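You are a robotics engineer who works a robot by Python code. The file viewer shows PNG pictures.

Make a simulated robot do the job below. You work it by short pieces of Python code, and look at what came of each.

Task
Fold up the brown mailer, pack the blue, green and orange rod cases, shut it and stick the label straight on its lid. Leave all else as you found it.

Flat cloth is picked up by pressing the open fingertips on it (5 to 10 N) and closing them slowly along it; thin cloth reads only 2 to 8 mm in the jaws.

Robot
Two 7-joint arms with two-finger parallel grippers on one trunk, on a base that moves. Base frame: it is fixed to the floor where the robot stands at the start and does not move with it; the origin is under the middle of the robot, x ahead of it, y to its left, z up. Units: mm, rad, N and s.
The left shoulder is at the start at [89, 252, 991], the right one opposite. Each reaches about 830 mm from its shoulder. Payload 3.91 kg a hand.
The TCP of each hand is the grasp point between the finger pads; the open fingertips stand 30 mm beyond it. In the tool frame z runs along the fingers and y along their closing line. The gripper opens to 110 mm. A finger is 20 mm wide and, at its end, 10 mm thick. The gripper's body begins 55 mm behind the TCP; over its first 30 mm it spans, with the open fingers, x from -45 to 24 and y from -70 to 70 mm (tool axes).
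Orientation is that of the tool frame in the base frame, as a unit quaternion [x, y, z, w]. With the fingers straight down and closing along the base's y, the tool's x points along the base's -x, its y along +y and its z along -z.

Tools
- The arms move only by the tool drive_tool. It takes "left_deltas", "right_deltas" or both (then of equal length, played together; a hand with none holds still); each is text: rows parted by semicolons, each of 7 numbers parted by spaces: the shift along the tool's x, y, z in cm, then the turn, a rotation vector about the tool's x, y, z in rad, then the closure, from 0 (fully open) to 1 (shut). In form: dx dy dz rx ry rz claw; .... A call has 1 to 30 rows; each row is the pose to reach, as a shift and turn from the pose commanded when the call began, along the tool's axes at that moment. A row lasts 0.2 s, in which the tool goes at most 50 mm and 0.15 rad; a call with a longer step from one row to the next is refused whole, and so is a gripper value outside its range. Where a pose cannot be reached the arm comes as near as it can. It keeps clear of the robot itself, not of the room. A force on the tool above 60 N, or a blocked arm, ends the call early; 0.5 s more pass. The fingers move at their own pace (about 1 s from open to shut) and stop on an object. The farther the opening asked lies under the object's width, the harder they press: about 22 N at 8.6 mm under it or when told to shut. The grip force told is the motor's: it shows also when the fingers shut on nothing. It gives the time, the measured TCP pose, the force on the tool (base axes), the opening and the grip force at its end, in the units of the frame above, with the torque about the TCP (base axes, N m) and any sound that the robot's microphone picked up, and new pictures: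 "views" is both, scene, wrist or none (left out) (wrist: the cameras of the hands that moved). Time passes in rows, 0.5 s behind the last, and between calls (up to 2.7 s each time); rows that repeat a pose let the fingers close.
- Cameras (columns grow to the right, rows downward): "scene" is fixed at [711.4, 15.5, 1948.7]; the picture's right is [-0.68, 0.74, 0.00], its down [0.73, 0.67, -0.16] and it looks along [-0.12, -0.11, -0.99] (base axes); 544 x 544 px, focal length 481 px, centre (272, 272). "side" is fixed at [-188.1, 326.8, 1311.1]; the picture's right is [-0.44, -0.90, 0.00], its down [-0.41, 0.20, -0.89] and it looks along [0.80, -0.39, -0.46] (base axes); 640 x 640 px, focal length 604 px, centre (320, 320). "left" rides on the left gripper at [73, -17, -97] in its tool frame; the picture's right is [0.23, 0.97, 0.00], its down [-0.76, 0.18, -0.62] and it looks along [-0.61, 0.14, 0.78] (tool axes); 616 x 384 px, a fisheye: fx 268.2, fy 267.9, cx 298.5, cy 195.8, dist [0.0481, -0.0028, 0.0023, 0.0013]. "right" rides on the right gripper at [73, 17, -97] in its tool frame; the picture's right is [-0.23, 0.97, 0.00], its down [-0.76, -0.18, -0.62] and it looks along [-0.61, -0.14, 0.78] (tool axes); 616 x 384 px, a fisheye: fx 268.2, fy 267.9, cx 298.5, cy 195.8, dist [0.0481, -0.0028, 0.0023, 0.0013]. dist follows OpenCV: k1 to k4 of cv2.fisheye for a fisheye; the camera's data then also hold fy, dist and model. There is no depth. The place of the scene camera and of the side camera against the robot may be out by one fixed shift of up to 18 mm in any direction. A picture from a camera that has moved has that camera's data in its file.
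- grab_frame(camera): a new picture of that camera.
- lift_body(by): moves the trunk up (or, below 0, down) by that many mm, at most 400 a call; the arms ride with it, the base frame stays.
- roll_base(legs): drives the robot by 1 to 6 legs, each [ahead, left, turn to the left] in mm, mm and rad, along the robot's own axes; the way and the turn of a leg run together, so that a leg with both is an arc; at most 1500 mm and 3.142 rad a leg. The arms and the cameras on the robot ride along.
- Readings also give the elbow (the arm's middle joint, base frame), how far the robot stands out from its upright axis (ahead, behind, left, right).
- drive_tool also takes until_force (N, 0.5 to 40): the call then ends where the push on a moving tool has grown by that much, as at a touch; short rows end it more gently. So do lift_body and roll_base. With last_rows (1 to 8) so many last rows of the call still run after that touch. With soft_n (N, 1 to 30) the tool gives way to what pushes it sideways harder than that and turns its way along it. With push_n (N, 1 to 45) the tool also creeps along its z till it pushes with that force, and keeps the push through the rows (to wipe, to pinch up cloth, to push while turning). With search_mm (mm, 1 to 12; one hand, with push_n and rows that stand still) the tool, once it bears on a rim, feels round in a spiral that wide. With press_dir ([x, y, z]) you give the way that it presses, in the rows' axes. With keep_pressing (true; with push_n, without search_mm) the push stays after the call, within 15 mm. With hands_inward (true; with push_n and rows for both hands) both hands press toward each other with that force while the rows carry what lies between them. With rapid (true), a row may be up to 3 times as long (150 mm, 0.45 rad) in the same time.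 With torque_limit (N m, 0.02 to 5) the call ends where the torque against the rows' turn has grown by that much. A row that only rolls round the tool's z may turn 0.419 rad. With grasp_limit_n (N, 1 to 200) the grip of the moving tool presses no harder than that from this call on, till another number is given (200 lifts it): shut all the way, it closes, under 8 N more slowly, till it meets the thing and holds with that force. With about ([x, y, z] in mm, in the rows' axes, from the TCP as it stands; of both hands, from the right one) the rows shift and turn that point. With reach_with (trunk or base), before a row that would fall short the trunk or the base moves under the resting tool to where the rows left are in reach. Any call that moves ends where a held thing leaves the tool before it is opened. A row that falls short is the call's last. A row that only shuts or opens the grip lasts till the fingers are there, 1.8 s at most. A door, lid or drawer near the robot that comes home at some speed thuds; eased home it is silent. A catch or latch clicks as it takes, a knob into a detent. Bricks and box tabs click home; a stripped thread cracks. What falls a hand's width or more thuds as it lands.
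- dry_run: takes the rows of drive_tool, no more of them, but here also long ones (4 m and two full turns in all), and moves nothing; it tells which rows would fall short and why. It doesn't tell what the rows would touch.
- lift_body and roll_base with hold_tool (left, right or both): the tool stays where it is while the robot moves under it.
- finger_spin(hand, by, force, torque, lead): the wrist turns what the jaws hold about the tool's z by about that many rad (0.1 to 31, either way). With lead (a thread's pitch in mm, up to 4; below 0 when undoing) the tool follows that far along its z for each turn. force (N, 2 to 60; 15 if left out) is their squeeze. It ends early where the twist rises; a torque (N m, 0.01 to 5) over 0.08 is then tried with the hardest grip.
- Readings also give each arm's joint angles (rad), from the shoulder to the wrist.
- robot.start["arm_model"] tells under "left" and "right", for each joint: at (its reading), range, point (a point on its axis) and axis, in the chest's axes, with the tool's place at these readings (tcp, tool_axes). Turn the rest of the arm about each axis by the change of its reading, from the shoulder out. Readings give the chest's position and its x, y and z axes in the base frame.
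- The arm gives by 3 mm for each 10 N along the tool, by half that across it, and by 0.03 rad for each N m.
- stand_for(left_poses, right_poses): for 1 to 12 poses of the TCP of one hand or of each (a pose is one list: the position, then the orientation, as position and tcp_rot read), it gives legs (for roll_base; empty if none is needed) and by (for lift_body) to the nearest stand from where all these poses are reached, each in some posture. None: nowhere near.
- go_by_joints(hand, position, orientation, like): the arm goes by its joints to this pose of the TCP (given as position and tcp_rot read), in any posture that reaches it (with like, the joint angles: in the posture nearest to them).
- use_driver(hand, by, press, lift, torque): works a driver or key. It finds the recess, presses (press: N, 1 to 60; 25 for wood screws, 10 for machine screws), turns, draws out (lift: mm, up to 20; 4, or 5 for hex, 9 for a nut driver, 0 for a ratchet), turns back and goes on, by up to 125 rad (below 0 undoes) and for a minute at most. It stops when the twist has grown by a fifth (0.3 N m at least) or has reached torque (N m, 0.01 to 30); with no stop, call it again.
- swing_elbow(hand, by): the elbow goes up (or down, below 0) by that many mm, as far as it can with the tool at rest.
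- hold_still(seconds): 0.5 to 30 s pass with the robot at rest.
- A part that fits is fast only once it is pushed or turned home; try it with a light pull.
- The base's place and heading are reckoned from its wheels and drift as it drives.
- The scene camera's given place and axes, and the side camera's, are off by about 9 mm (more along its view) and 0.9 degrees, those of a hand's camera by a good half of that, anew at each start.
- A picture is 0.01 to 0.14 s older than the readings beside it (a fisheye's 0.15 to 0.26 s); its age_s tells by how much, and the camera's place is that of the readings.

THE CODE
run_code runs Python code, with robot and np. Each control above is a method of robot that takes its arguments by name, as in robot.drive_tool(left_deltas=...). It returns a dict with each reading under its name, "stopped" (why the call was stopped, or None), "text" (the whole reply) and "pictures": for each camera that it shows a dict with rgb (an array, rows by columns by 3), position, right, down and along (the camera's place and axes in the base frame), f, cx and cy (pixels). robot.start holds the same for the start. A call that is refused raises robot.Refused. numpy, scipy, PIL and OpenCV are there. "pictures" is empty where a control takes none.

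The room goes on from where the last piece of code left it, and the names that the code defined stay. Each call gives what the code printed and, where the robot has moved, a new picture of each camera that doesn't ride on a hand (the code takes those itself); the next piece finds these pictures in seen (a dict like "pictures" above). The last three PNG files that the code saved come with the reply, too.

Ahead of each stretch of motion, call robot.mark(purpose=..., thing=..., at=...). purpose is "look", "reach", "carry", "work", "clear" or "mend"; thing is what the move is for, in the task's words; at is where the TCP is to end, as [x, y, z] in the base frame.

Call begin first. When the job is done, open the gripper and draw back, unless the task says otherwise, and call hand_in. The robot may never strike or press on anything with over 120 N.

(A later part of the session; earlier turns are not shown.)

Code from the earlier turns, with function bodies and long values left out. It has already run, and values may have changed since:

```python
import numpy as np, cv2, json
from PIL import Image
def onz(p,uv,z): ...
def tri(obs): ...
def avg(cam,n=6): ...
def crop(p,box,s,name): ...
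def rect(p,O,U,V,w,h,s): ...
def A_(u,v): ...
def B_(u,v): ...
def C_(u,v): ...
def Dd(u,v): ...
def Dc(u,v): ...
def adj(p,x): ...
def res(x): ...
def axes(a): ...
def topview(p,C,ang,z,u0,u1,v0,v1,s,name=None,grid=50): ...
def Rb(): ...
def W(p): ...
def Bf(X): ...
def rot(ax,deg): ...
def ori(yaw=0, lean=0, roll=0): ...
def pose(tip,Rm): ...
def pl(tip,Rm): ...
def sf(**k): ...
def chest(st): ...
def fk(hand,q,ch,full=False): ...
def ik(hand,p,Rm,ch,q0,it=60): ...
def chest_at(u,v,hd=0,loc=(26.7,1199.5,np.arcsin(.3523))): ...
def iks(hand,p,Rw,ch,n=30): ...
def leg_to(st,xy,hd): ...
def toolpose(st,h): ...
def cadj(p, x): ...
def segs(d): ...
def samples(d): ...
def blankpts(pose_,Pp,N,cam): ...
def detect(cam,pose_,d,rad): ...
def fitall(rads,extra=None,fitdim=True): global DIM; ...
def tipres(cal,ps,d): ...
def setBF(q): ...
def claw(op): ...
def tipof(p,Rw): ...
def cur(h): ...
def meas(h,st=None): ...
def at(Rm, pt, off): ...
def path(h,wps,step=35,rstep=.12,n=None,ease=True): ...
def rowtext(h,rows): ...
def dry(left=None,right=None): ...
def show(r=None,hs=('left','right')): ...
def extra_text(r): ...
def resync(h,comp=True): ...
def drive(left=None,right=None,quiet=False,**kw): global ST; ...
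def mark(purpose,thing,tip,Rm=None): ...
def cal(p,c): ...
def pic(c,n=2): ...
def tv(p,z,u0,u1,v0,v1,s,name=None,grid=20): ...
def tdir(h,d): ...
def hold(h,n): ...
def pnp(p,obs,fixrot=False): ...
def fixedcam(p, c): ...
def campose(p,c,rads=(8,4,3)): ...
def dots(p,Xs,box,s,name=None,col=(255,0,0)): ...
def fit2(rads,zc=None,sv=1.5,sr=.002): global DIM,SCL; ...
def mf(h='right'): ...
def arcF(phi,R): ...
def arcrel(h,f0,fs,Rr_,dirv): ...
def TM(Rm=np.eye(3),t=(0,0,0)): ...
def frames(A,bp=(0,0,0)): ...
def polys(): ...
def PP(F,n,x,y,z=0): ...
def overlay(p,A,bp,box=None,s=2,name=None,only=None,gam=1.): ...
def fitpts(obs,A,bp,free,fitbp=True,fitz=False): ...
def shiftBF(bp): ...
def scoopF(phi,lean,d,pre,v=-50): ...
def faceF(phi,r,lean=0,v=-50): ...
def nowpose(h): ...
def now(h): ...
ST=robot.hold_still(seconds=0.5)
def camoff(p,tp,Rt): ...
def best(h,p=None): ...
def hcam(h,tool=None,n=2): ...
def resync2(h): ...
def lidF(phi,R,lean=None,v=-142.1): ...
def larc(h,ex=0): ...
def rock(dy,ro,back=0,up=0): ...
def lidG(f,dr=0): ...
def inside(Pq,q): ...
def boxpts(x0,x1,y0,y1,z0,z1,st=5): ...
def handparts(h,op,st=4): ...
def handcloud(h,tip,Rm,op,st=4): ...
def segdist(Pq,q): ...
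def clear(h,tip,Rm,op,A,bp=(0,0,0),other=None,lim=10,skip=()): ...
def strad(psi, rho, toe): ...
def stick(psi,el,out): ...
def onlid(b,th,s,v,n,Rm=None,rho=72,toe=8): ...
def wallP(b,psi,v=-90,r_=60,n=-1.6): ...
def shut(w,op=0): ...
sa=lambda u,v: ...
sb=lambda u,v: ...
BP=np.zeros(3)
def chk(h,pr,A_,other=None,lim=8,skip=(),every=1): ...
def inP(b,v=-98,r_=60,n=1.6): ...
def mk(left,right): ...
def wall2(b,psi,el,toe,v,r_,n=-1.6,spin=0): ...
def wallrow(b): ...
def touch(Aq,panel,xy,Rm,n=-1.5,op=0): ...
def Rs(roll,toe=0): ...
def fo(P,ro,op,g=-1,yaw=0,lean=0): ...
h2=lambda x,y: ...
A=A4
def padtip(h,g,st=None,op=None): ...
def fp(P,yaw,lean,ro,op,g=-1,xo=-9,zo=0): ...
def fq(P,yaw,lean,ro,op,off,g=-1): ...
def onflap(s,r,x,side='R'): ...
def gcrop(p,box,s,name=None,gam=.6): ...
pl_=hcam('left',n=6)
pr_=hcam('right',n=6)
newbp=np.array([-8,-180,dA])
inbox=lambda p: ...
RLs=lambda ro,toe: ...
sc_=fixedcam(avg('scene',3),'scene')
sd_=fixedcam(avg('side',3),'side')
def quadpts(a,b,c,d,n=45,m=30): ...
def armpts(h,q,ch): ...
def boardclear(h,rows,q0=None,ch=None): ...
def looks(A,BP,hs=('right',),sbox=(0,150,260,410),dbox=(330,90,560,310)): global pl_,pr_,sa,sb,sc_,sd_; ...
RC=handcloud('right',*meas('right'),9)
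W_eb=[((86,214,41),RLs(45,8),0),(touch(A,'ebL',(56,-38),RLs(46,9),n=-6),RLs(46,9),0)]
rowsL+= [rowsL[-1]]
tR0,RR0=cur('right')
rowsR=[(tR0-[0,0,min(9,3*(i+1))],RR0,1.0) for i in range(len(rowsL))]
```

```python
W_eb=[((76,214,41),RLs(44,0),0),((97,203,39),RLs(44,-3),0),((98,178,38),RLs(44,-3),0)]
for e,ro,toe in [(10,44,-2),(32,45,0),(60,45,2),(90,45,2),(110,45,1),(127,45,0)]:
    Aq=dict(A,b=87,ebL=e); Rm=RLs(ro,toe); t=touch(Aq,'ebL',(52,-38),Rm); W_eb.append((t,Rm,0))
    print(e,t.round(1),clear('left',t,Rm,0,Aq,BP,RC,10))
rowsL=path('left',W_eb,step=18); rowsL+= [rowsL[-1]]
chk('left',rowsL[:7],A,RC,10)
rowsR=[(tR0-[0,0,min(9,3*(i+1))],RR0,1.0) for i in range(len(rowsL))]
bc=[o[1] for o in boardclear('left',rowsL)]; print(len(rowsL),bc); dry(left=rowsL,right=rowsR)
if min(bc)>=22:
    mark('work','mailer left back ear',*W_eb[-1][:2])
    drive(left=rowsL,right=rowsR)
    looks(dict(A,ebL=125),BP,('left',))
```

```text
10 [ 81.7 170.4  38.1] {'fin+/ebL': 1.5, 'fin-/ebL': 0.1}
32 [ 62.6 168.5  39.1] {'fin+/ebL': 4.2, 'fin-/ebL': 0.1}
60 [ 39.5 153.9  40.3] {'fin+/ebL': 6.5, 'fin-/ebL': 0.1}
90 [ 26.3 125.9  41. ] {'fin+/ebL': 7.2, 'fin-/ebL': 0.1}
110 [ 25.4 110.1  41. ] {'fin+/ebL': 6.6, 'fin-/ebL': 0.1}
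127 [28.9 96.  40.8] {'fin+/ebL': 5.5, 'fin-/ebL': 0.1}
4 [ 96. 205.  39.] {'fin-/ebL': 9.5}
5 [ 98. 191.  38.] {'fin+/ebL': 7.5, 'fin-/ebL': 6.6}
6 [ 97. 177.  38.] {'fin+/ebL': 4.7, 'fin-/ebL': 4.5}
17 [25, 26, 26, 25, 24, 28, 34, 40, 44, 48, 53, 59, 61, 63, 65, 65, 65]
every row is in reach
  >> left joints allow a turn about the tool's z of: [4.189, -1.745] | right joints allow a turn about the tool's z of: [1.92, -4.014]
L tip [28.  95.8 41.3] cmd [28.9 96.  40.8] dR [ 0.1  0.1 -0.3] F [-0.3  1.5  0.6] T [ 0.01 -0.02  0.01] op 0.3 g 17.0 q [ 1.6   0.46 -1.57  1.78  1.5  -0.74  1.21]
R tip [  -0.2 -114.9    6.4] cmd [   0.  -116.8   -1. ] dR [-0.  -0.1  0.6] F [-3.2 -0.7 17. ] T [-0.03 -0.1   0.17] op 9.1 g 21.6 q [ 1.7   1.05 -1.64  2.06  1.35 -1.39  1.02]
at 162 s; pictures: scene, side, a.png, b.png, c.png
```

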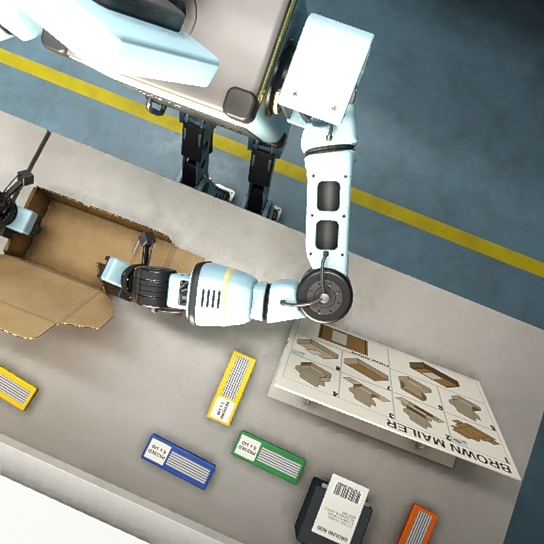

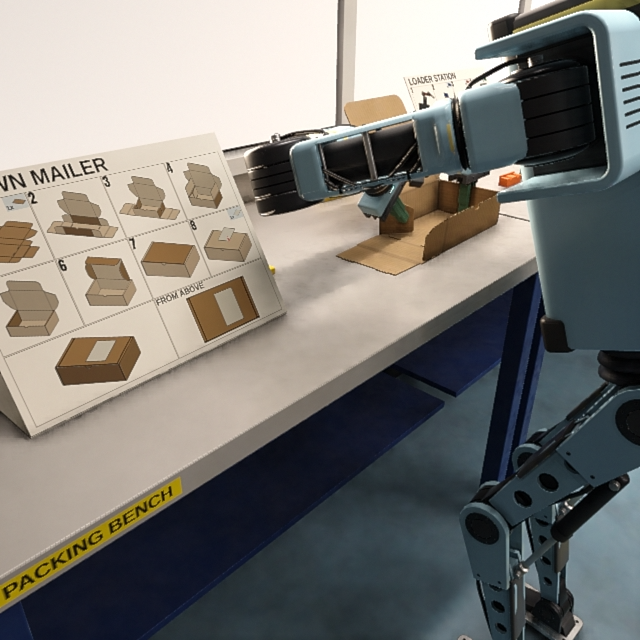

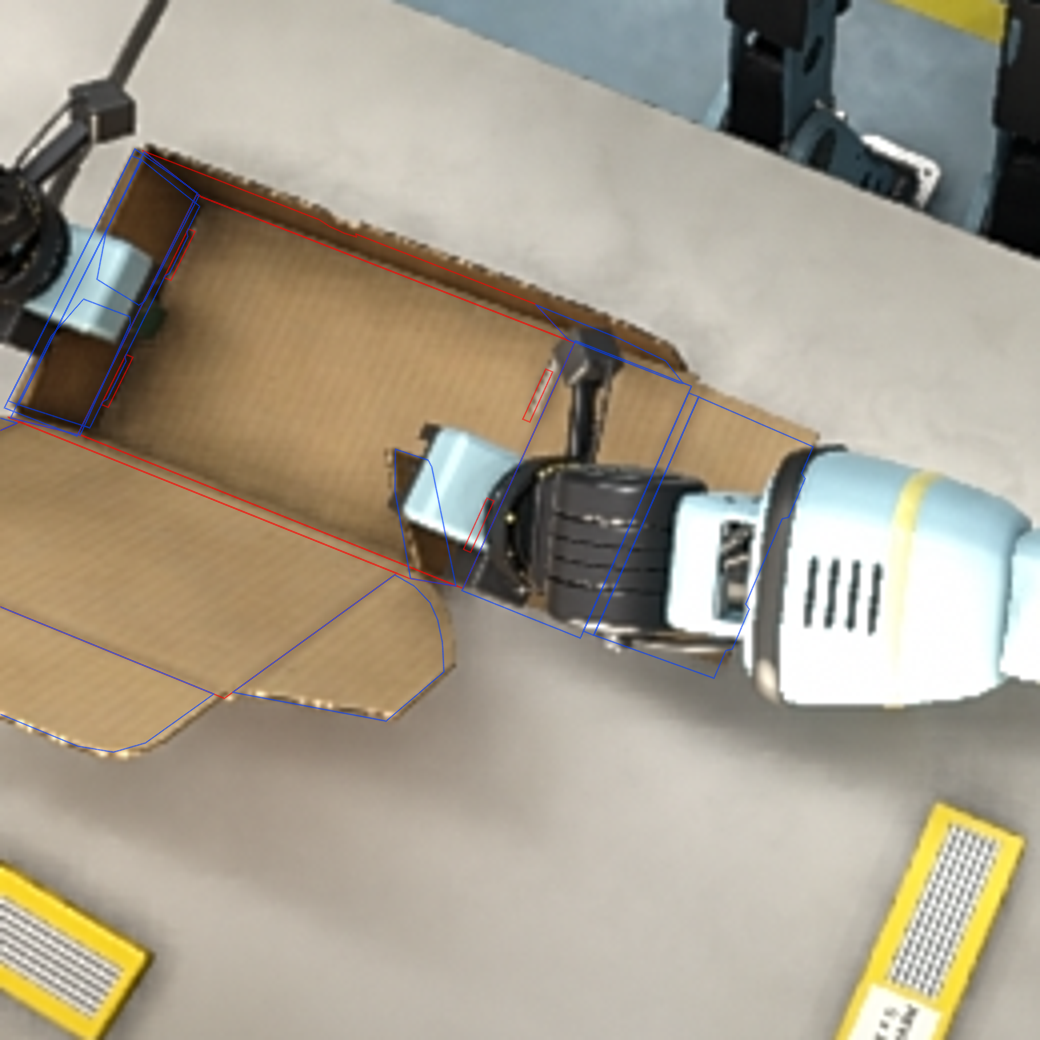

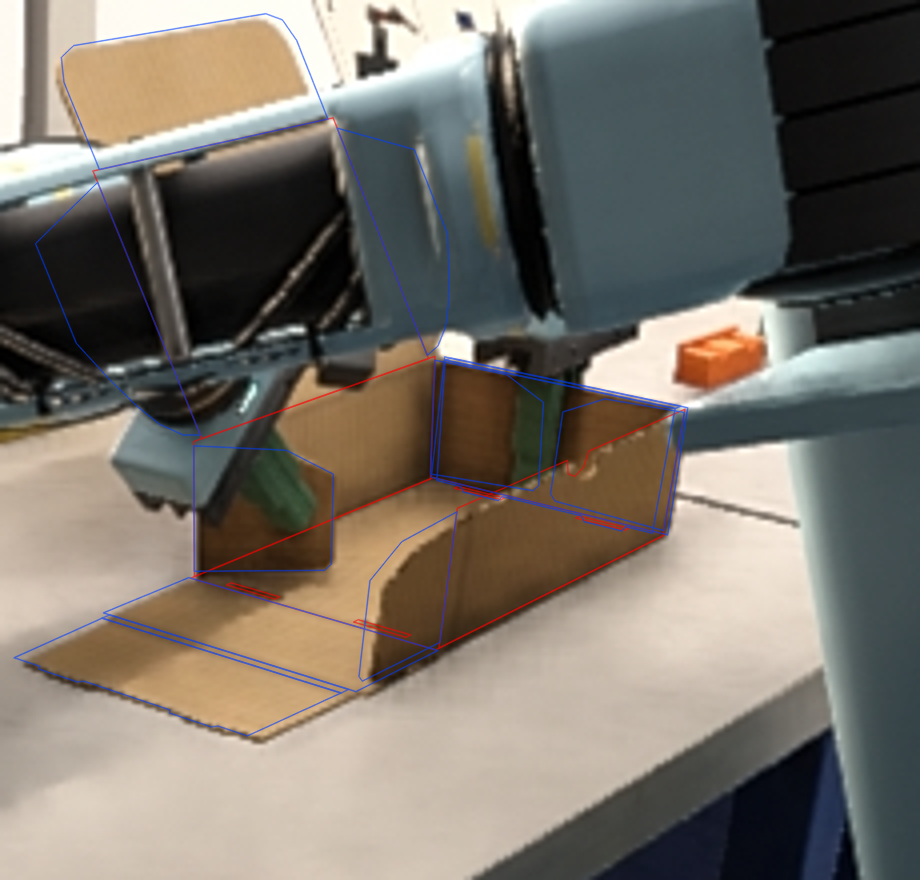

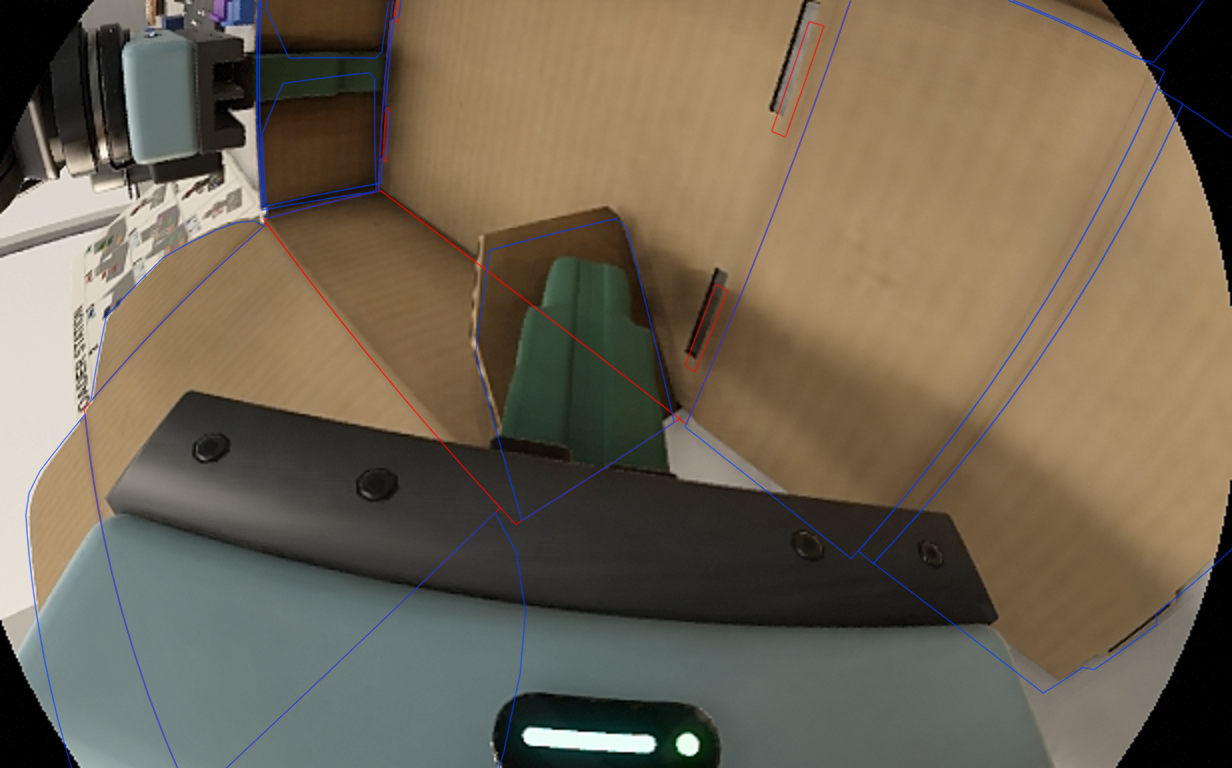

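```python
obs=[(sc_,'rL',(72,70.6),sa(820,435)),(sd_,'rL',(72,70.6),sb(260,741)),(sd_,'rL',(72,-70.6),sb(21,662)),(pl_,'rL',(72,-70.6),h2(1060,679)),(pl_,'base',(76.2,120.2),h2(683,408)),(pl_,'base',(-24.5,113.4),h2(776,112)),(sc_,'f',(72.8,117),sa(144,148)),(pl_,'ebL',(72.5,-55),h2(483,235))]
A4,bp=fitpts(obs,dict(A,ebL=125),BP,['ebL','f'],fitbp=True)
shiftBF(bp); A.update(ebL=85,f=A4['f'])
RC=handcloud('right',*meas('right'),9)
Rf0=RLs(43,-8)
wps=[((19,133,40),RLs(45,0),0),((-20,180,38),RLs(45,-3),0),((-62,208,36),RLs(44,-6),0),((-92,201,34),Rf0,0),(touch(dict(A,efL=0),'efL',(55,33),Rf0,n=-5),Rf0,0)]
efs=[(10,43,-8),(35,43,-8),(60,44,-8),(90,45,-6),(110,44,-3),(127,42,0)]
W_ef=[(touch(dict(A,efL=e),'efL',(53,33),RLs(ro,toe)),RLs(ro,toe),0) for e,ro,toe in efs]
rows1=path('left',wps,step=27)
chk('left',rows1[1:],A,RC,8)
tR1,RR1=cur('right'); rowsR=[(tR1-[0,0,min(5,2.5*(i+1))],RR1,1.0) for i in range(len(rows1))]
print([o[1] for o in boardclear('left',rows1)]); print([w[0].round() for w in W_ef]); dry(left=rows1,right=rowsR)
mark('reach','mailer left front ear',*wps[-1][:2])
drive(left=rows1,right=rowsR)
rows2=path('left',W_ef,step=15)
mark('work','mailer left front ear',*W_ef[-1][:2])
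drive(left=rows2+[rows2[-1]])
```

```text
bp [-3.9 -2.1  0.7] dz -0.0 {'ebL': 127.4, 'f': 89.0} res [-1.8 -0.6  0.9 -0.8  1.4 -0.4 -1.4  0.4  2.6  1.3  0.5  0.3 -1.3 -0.7
 -0.5 -1. ]
0 [ 22. 128.  40.] {'fin+/ebL': 3.3, 'fin-/ebL': 0.0}
7 [-91. 202.  34.] {'fin-/efL': 7.1}
8 [-93. 191.  33.] {'fin+/efL': 5.4, 'fin-/efL': 3.4}
9 [-93. 172.  33.] {'fin+/efL': 4.7, 'fin-/efL': 3.6}
[67, 68, 71, 76, 83, 94, 105, 118, 128, 125, 118]
[array([-81., 172.,  33.]), array([-58., 168.,  34.]), array([-37., 154.,  34.]), array([-24., 127.,  34.]), array([-23., 110.,  34.]), array([-26.,  96.,  34.])]
every row is in reach
  >> left joints allow a turn about the tool's z of: [6.283, -2.094] | right joints allow a turn about the tool's z of: [1.92, -4.014]
L tip [-93.9 170.6  33.2] cmd [-92.8 172.   33. ] dR [-0.2  0.   0.1] F [-0.3  0.6  0.3] T [-0.03  0.01  0.01] op 0.3 g 18.0 q [ 1.42  0.75 -1.58  2.36  0.88 -0.85  1.83]
R tip [   4.3 -113.3    3.8] cmd [   2.5 -114.8   -6. ] dR [-0.1 -0.3  0.5] F [-2.8 -1.2 23.5] T [-0.09 -0.1   0.2 ] op 9.1 g 22.2 q [ 1.7   1.05 -1.64  2.05  1.34 -1.39  1.02]
  >> left joints allow a turn about the tool's z of: [6.283, -2.094]
L tip [-26.3  95.   32.9] cmd [-26.4  95.8  34.1] dR [ 0.  -0.1  0.1] F [ 1.3  0.6 -0.9] T [ 0.03 -0.01  0.  ] op 0.3 g 17.1 q [ 1.57  0.48 -1.61  1.98  1.23 -0.78  1.53]
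R tip [   4.6 -112.9    3.6] cmd [   2.5 -114.8   -6. ] dR [ 0.1 -0.1  0. ] F [-2.4  0.7 23.1] T [-0.02 -0.03 -0.01] op 9.1 g 22.0 q [ 1.7   1.05 -1.64  2.05  1.34 -1.39  1.03]
at 168 s; pictures: scene, side
```

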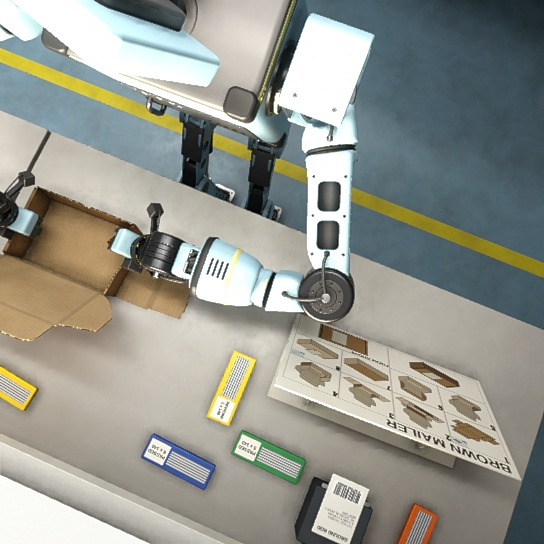

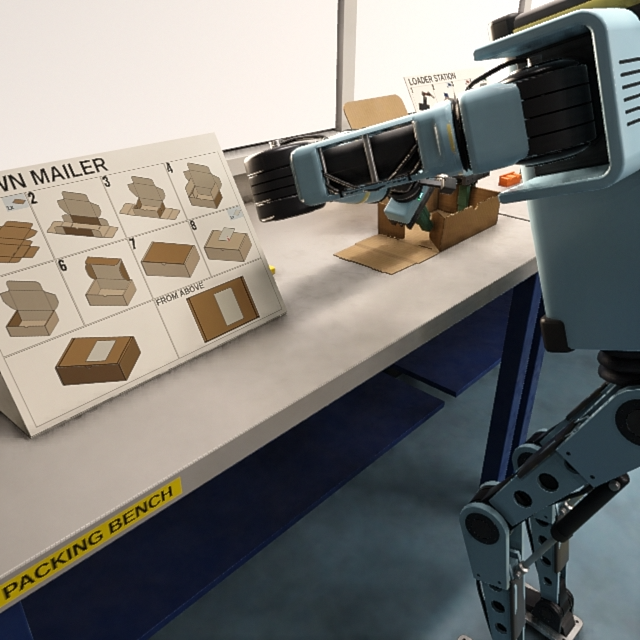

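```python
looks(dict(A,efL=125),BP,('left','right'))
```

```text
at 168 s; pictures: a.png, b.png, c.png
```

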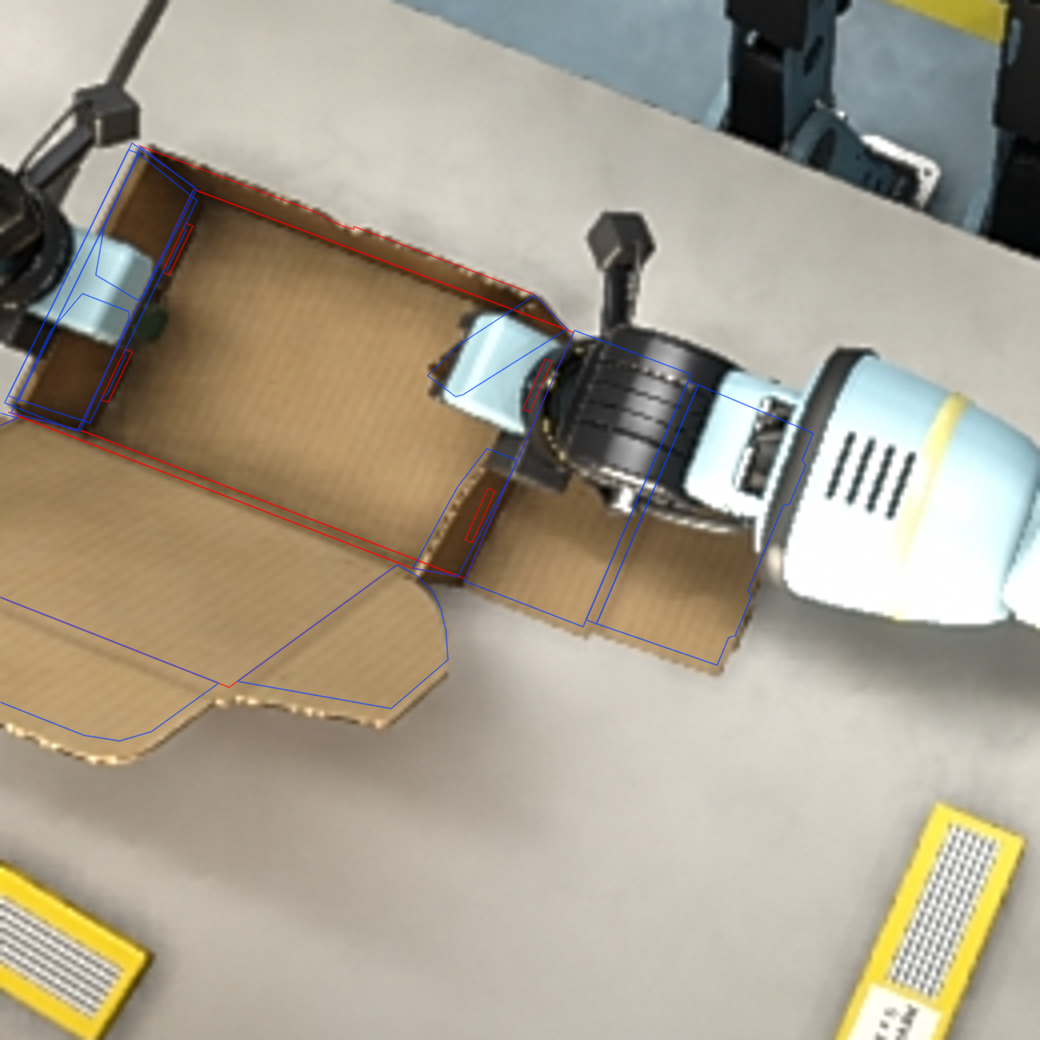

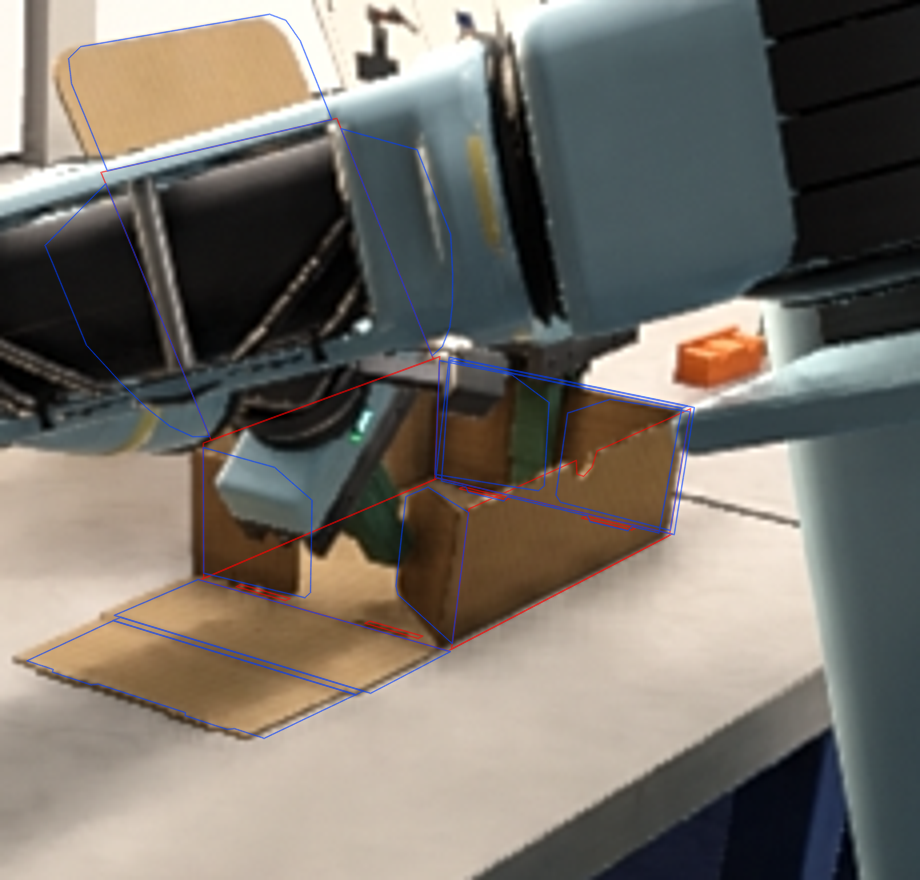

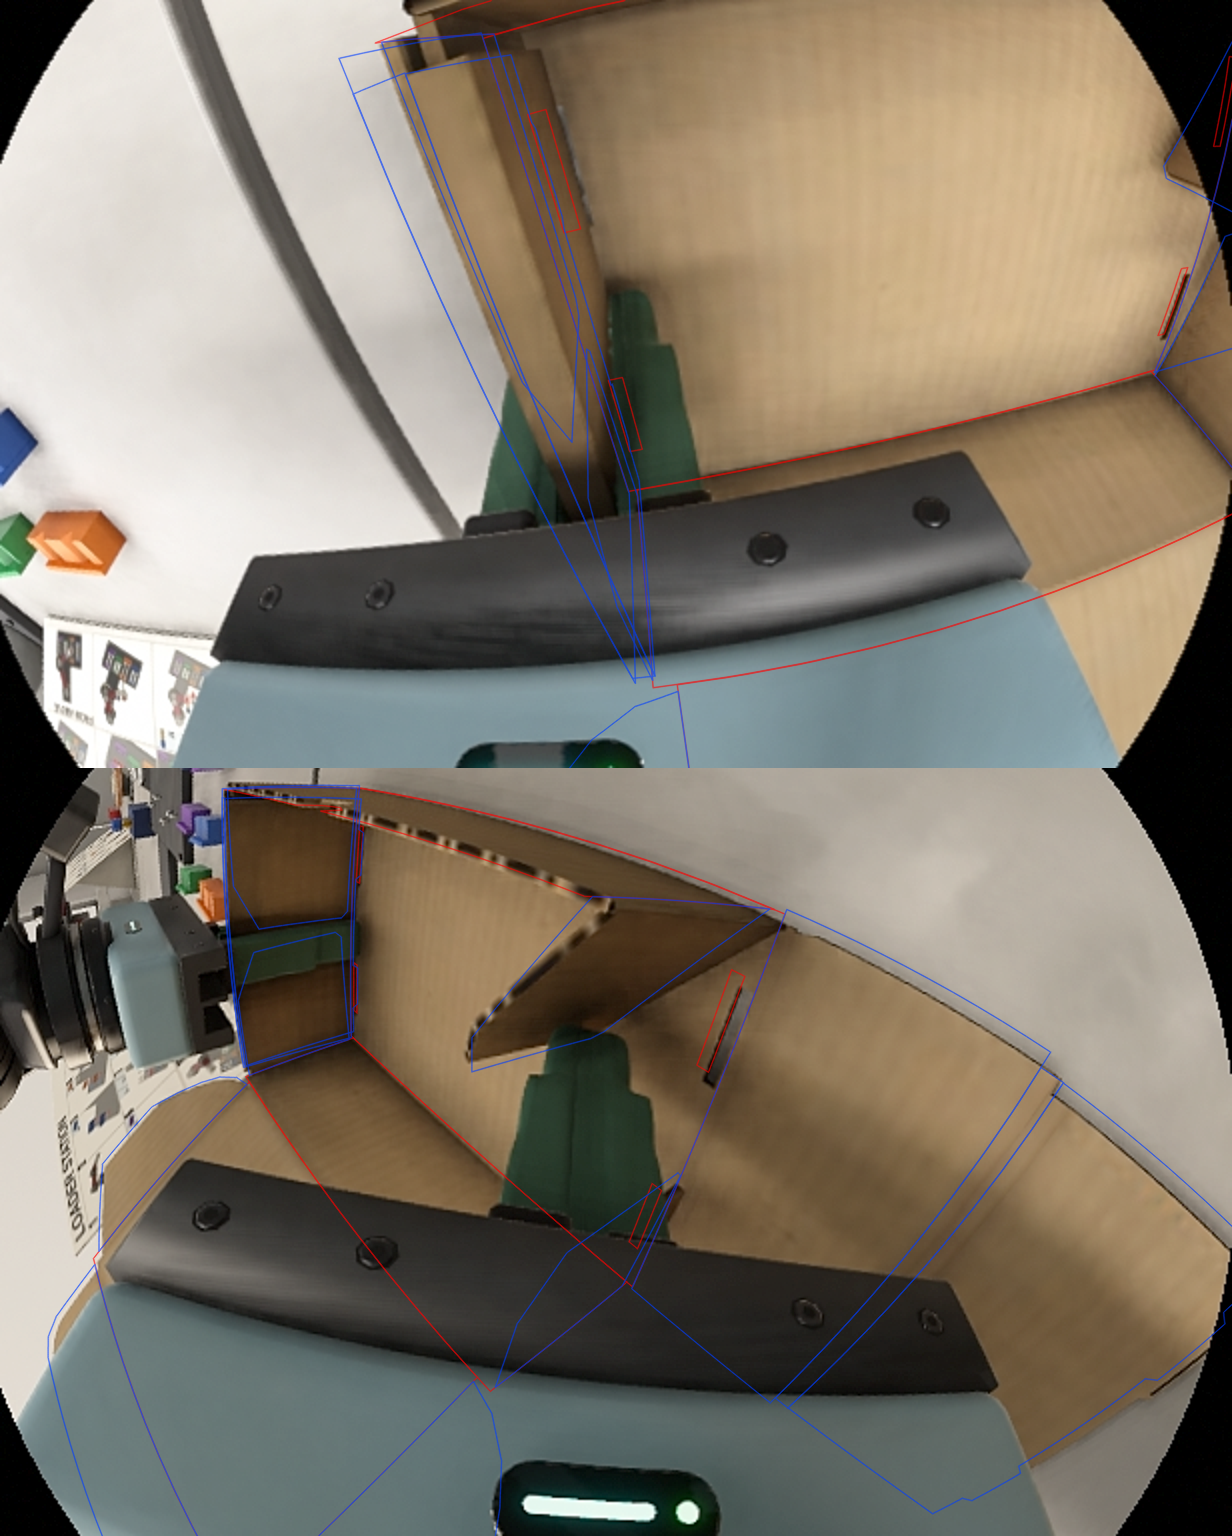

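```python
obs=[(sc_,'rL',(72,-70.6),sa(721,674)),(sd_,'rL',(72,70.6),sb(247,737)),(sd_,'rL',(72,-70.6),sb(13,659)),(pl_,'sL',(72.6,77.5),h2(1046,1067-768)),(pl_,'base',(-24.5,113.4),h2(712,1084-768)),(sc_,'f',(72.8,117),sa(147,149)),(pl_,'efL',(72.5,55),h2(470,1057-768)),(pr_,'base',(76.2,117),h2(1157,377)),(sd_,'ebL',(72.5,-6.5),sb(299,592)),(sc_,'wL',(63.5,-119.5),sa(382,726))]
A4,bp=fitpts(obs,dict(A,efL=125),BP,['efL','ebL','lid'],fitbp=True)
shiftBF(bp); A.update(efL=87,ebL=A4['ebL'],lid=A4['lid'])
wps=[((-20,138,37),RLs(36,0),0),((-8,185,40),RLs(22,0),40),fo((0,272,26),8,100,g=1),fo((0,276.5,5),2.5,110,g=1)]
rows=path('left',wps,step=26)
chk('left',rows[1:],A,RC,6); dry(left=rows); print([o[1] for o in boardclear('left',rows)])
mark('reach','mailer left side flap',*wps[-1][:2])
drive(left=rows)
```

```text
bp [ 2.6  2.7 -0.2] dz -0.0 {'efL': 131.3, 'ebL': 83.3, 'lid': -31.0} res [-0.7 -0.4  1.6  0.2  1.2  0.2  3.7  2.  -2.8 -1.4 -1.3  0.5 -2.6  1.1
 -2.6 -0.9  0.1  0.3  2.   0.4]
0 [-23. 124.  36.] {'fin+/efL': 1.8, 'fin-/efL': 0.0}
8 [  0. 222.   7.] {'fin+/bench': 5.6}
every row is in reach
[80, 82, 85, 89, 93, 96, 97, 98, 97, 93]
  >> left joints allow a turn about the tool's z of: [4.538, -1.571]
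L tip [ -0.3 218.9   6.3] cmd [ -0.  221.6   7.4] dR [-0.1  0.1  0.2] F [-0.2  0.2  0.5] T [ 0.01 -0.   -0.01] op 109.8 g 0.1 q [ 1.82  0.42 -1.78  1.9   1.4  -1.32  1.52]
R tip [   2.3 -115.6    3.6] cmd [   0.3 -117.5   -6. ] dR [ 0.1 -0.1  0. ] F [-2.3  1.  23.1] T [-0.04 -0.17 -0.03] op 9.1 g 21.8 q [ 1.7   1.04 -1.64  2.05  1.34 -1.38  1.03]
at 171 s; pictures: scene, side
```

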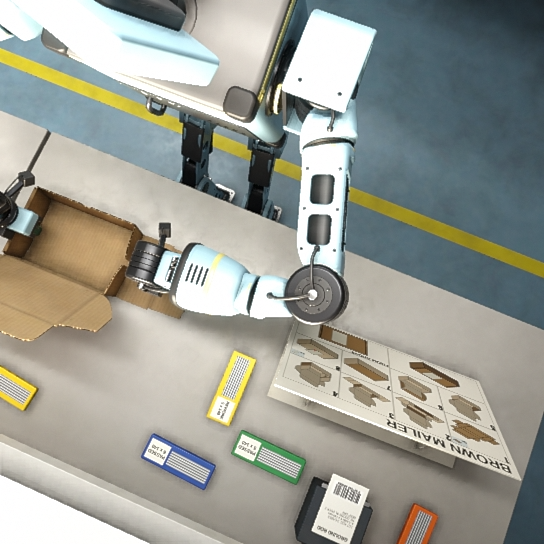

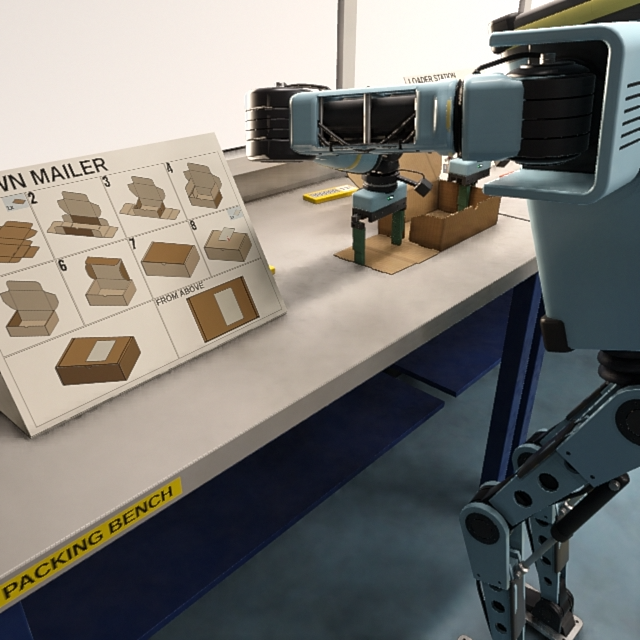

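```python
looks(A,BP,('left',)); overlay(pl_,A,BP,(300,90,480,240),6,'b.png');
```

```text
at 171 s; pictures: a.png, c.png, b.png
```

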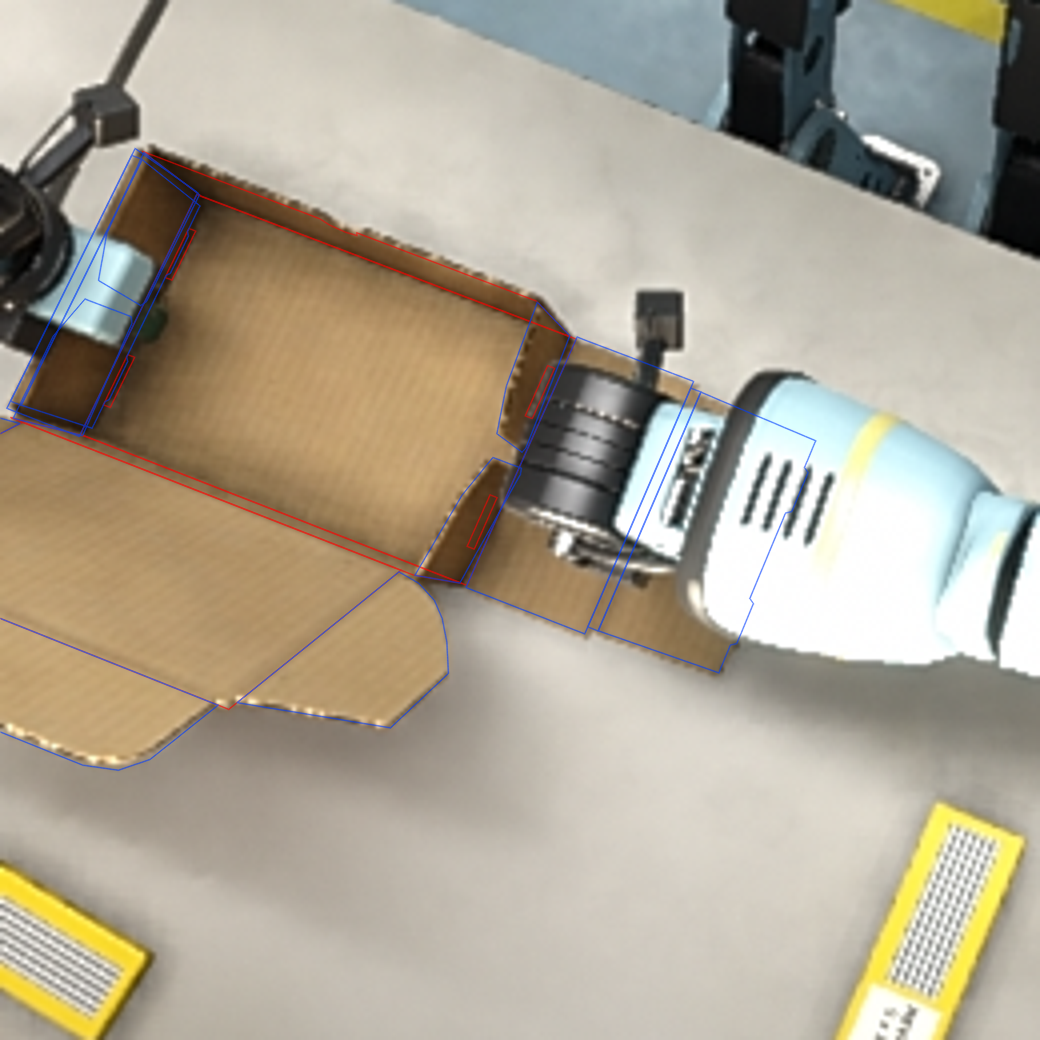

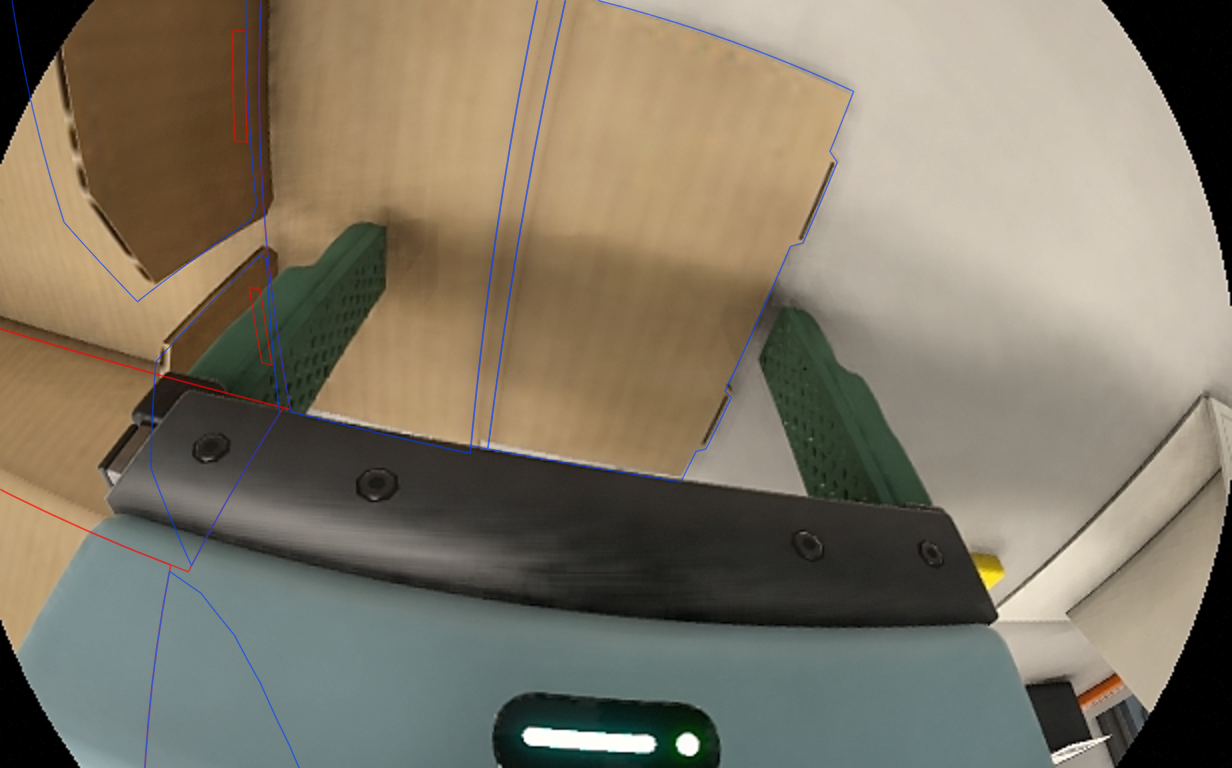

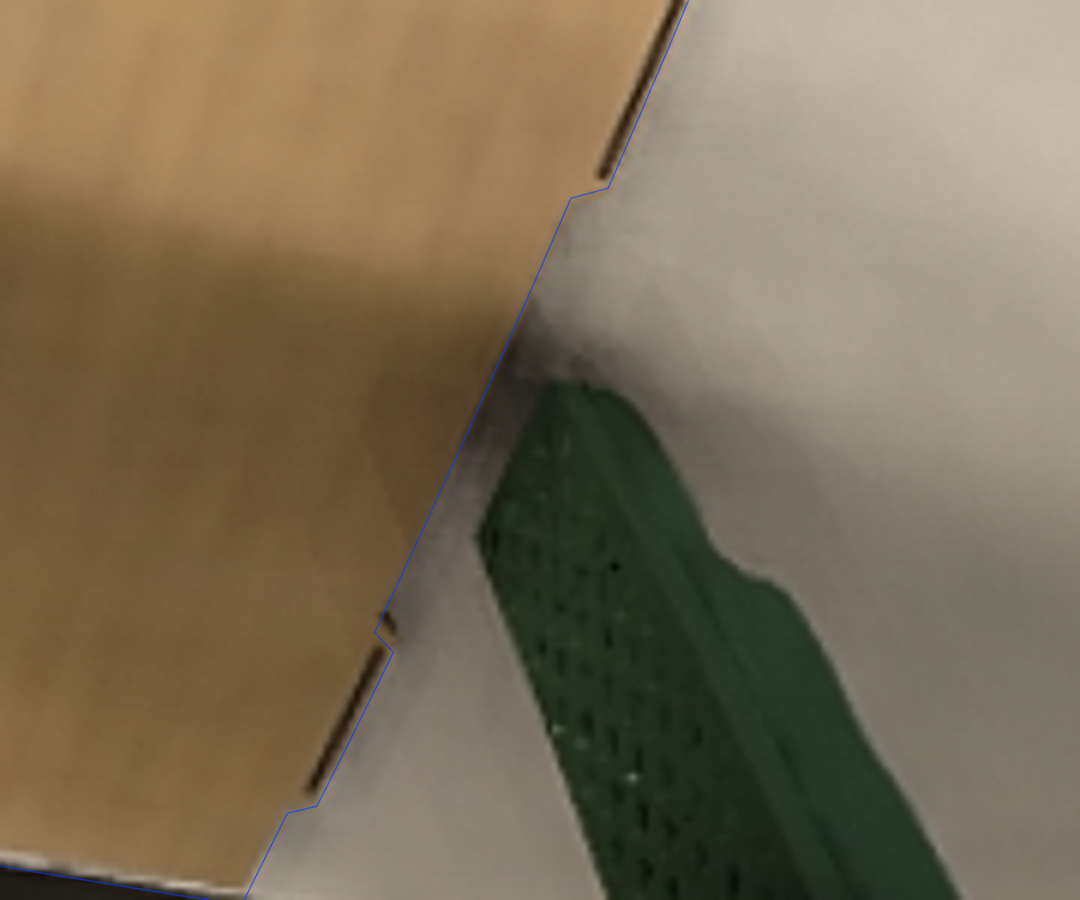

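```python
A.update(efL=84,ebL=82)
tb=tipof(*best('left')); print('best',tb.round(1),'cmd',cur('left')[0].round(1))
wps=[fo((0,275,-1.8),2.5,110,g=1)]
rows=path('left',wps,n=2,ease=False)
mark('reach','mailer left side flap',*wps[-1][:2])
drive(left=rows+[rows[-1]]*2); mf('left')
print(padtip('left',1).round(1))
pl_=hcam('left'); overlay(pl_,A,BP,(300,90,480,240),6,'a.png');
```

```text
best [-1.0e-01  2.2e+02  7.1e+00] cmd [ -0.  221.6   7.4]
  >> left joints allow a turn about the tool's z of: [4.538, -1.571]
L tip [  0.7 218.4   1.7] cmd [ -0.  220.1   0.6] dR [ 0.3 -0.1  0.1] F [0.5 0.2 4.3] T [ 0.33  0.   -0.01] op 109.7 g 0.0 q [ 1.81  0.41 -1.78  1.89  1.39 -1.32  1.52]
R tip [   2.3 -115.6    3.6] cmd [   0.3 -117.5   -6. ] dR [ 0.1 -0.1  0. ] F [-1.   0.9 24.8] T [-0.    0.02  0.  ] op 9.1 g 22.5 q [ 1.69  1.04 -1.64  2.05  1.34 -1.38  1.03]
mean F [0.2  0.39 4.57]
[  0.6 273.2  -0.4]
at 171 s; pictures: scene, side, a.png
```

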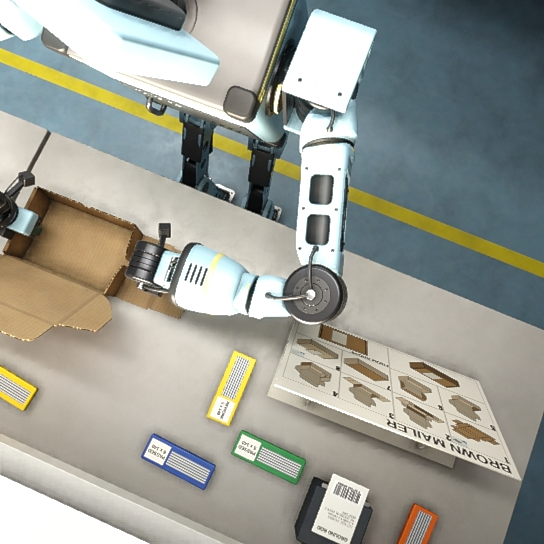

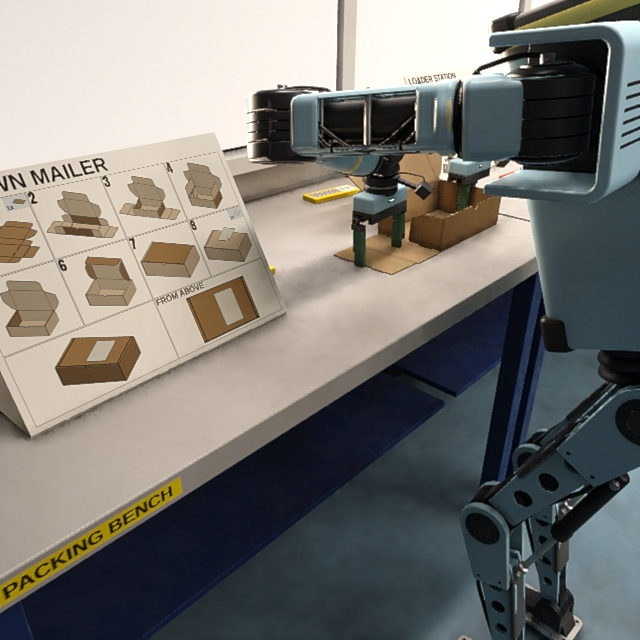

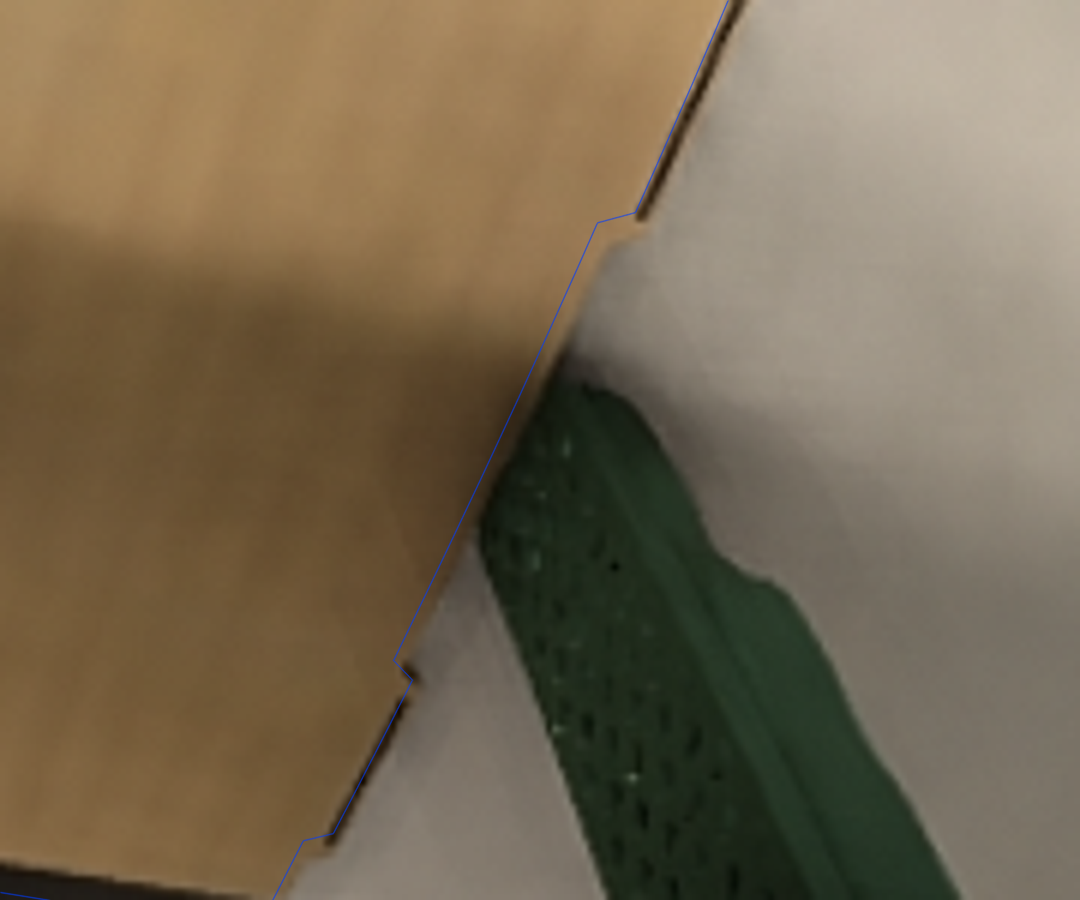

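```python
wps=[fo((0,268.5,-1.8),2.5,110,g=1)]
rows=path('left',wps,n=2,ease=False)
mark('work','mailer left side flap',*wps[-1][:2])
drive(left=rows+[rows[-1]]*2); mf('left')
Fv=(Rb().T@ST['left_mean force'])
if 6<Fv[1]<11 and Fv[2]>1.5:
    v0=268.5
    seq=[((9,v0,-1.6),3.5,0),((9,v0-.1,3),4,4),((9,v0-.4,8.5),4,11),((9,v0-.9,13.5),4,18),((9,v0-1.4,17),3,24),((9,v0-1.5,18),-1,25),((9,v0-1.5,18),-4,25)]
    rows=[shut(fp(P,y,l,2.5,110,g=1),110) for P,y,l in seq]
    dry(left=rows)
    mark('work','mailer left side flap',*rows[-1][:2])
    drive(left=rows+[rows[-1]]*2); mf('left')
    Aq=dict(A,sL=1,rL=12); looks(Aq,BP,('left',)); overlay(pl_,Aq,BP,(300,90,480,240),6,'a.png')
```

```text
>> left joints allow a turn about the tool's z of: [4.538, -1.571]
L tip [-0.000e+00  2.178e+02 -1.000e-01] cmd [ -0.  213.6   0.6] dR [ 1.  -0.   0.1] F [ 0.2 11.3  5. ] T [ 0.62  0.02 -0.08] op 110.0 g 0.8 q [ 1.81  0.39 -1.78  1.88  1.39 -1.34  1.52]
R tip [   1.6 -115.     5.2] cmd [   0.3 -117.5   -6. ] dR [-0.2 -0.2  0.1] F [-1.6 -0.1 23.2] T [-0.05 -0.03 -0.01] op 9.1 g 21.6 q [ 1.69  1.05 -1.64  2.05  1.34 -1.39  1.03]
mean F [ 0.58 11.15  4.52]
at 172 s; pictures: scene, side
```

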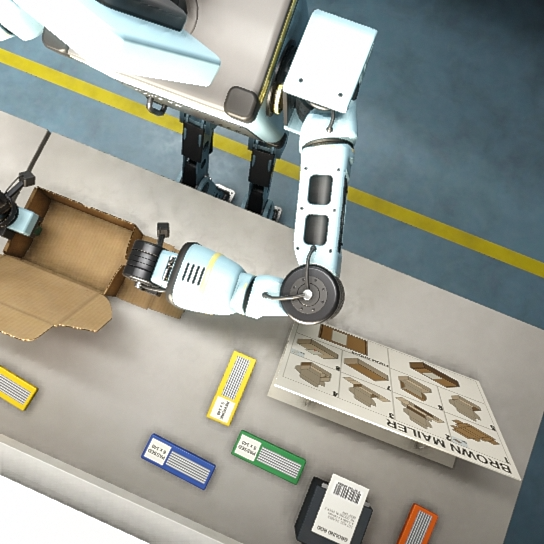

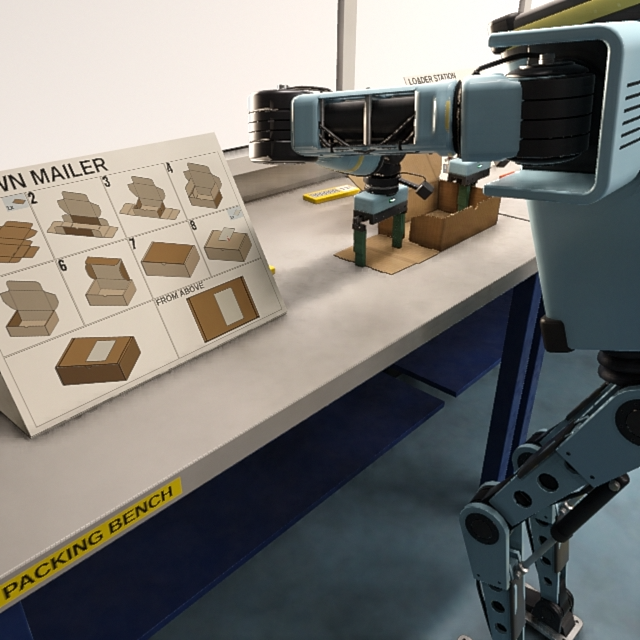

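```python
v0=270.0
seq=[((9,v0,-1.6),3.5,0),((9,v0-.1,3),4,4),((9,v0-.4,8.5),4,11),((9,v0-.9,13.5),4,18),((9,v0-1.4,17),3,24),((9,v0-1.5,18),-1,25),((9,v0-1.5,18),-4,25)]
rows=[shut(fp(P,y,l,2.5,110,g=1),110) for P,y,l in seq]
dry(left=rows); t,Rm,_=rows[0]; print((t+Rm@[9,55,0]).round(1),(t+Rm@[-9,55,0]).round(1))
mark('work','mailer left side flap',*rows[-1][:2])
drive(left=rows+[rows[-1]]*2); mf('left')
Aq=dict(A,sL=1,rL=12); looks(Aq,BP,('left',)); overlay(pl_,Aq,BP,(300,90,480,240),6,'a.png');
```

```text
every row is in reach
[ -9.  271.1  -1.6] [  9.  270.   -1.6]
  >> left joints allow a turn about the tool's z of: [3.84, -1.92]
L tip [  5.6 215.4  14.8] cmd [  4.7 213.   16.6] dR [0.8 0.2 0. ] F [-0.6 10.   1.7] T [ 0.38  0.02 -0.04] op 110.0 g 0.2 q [ 1.83  0.36 -1.87  2.14  0.89 -1.47  1.97]
R tip [   2.2 -116.9    3.9] cmd [   0.3 -117.5   -6. ] dR [-0.1 -0.1  0.3] F [-2.1 -3.2 23.3] T [-0.09  0.06  0.03] op 9.1 g 22.7 q [ 1.7   1.05 -1.64  2.05  1.34 -1.39  1.02]
mean F [0.44 9.66 1.26]
at 174 s; pictures: scene, side, b.png, c.png, a.png
```

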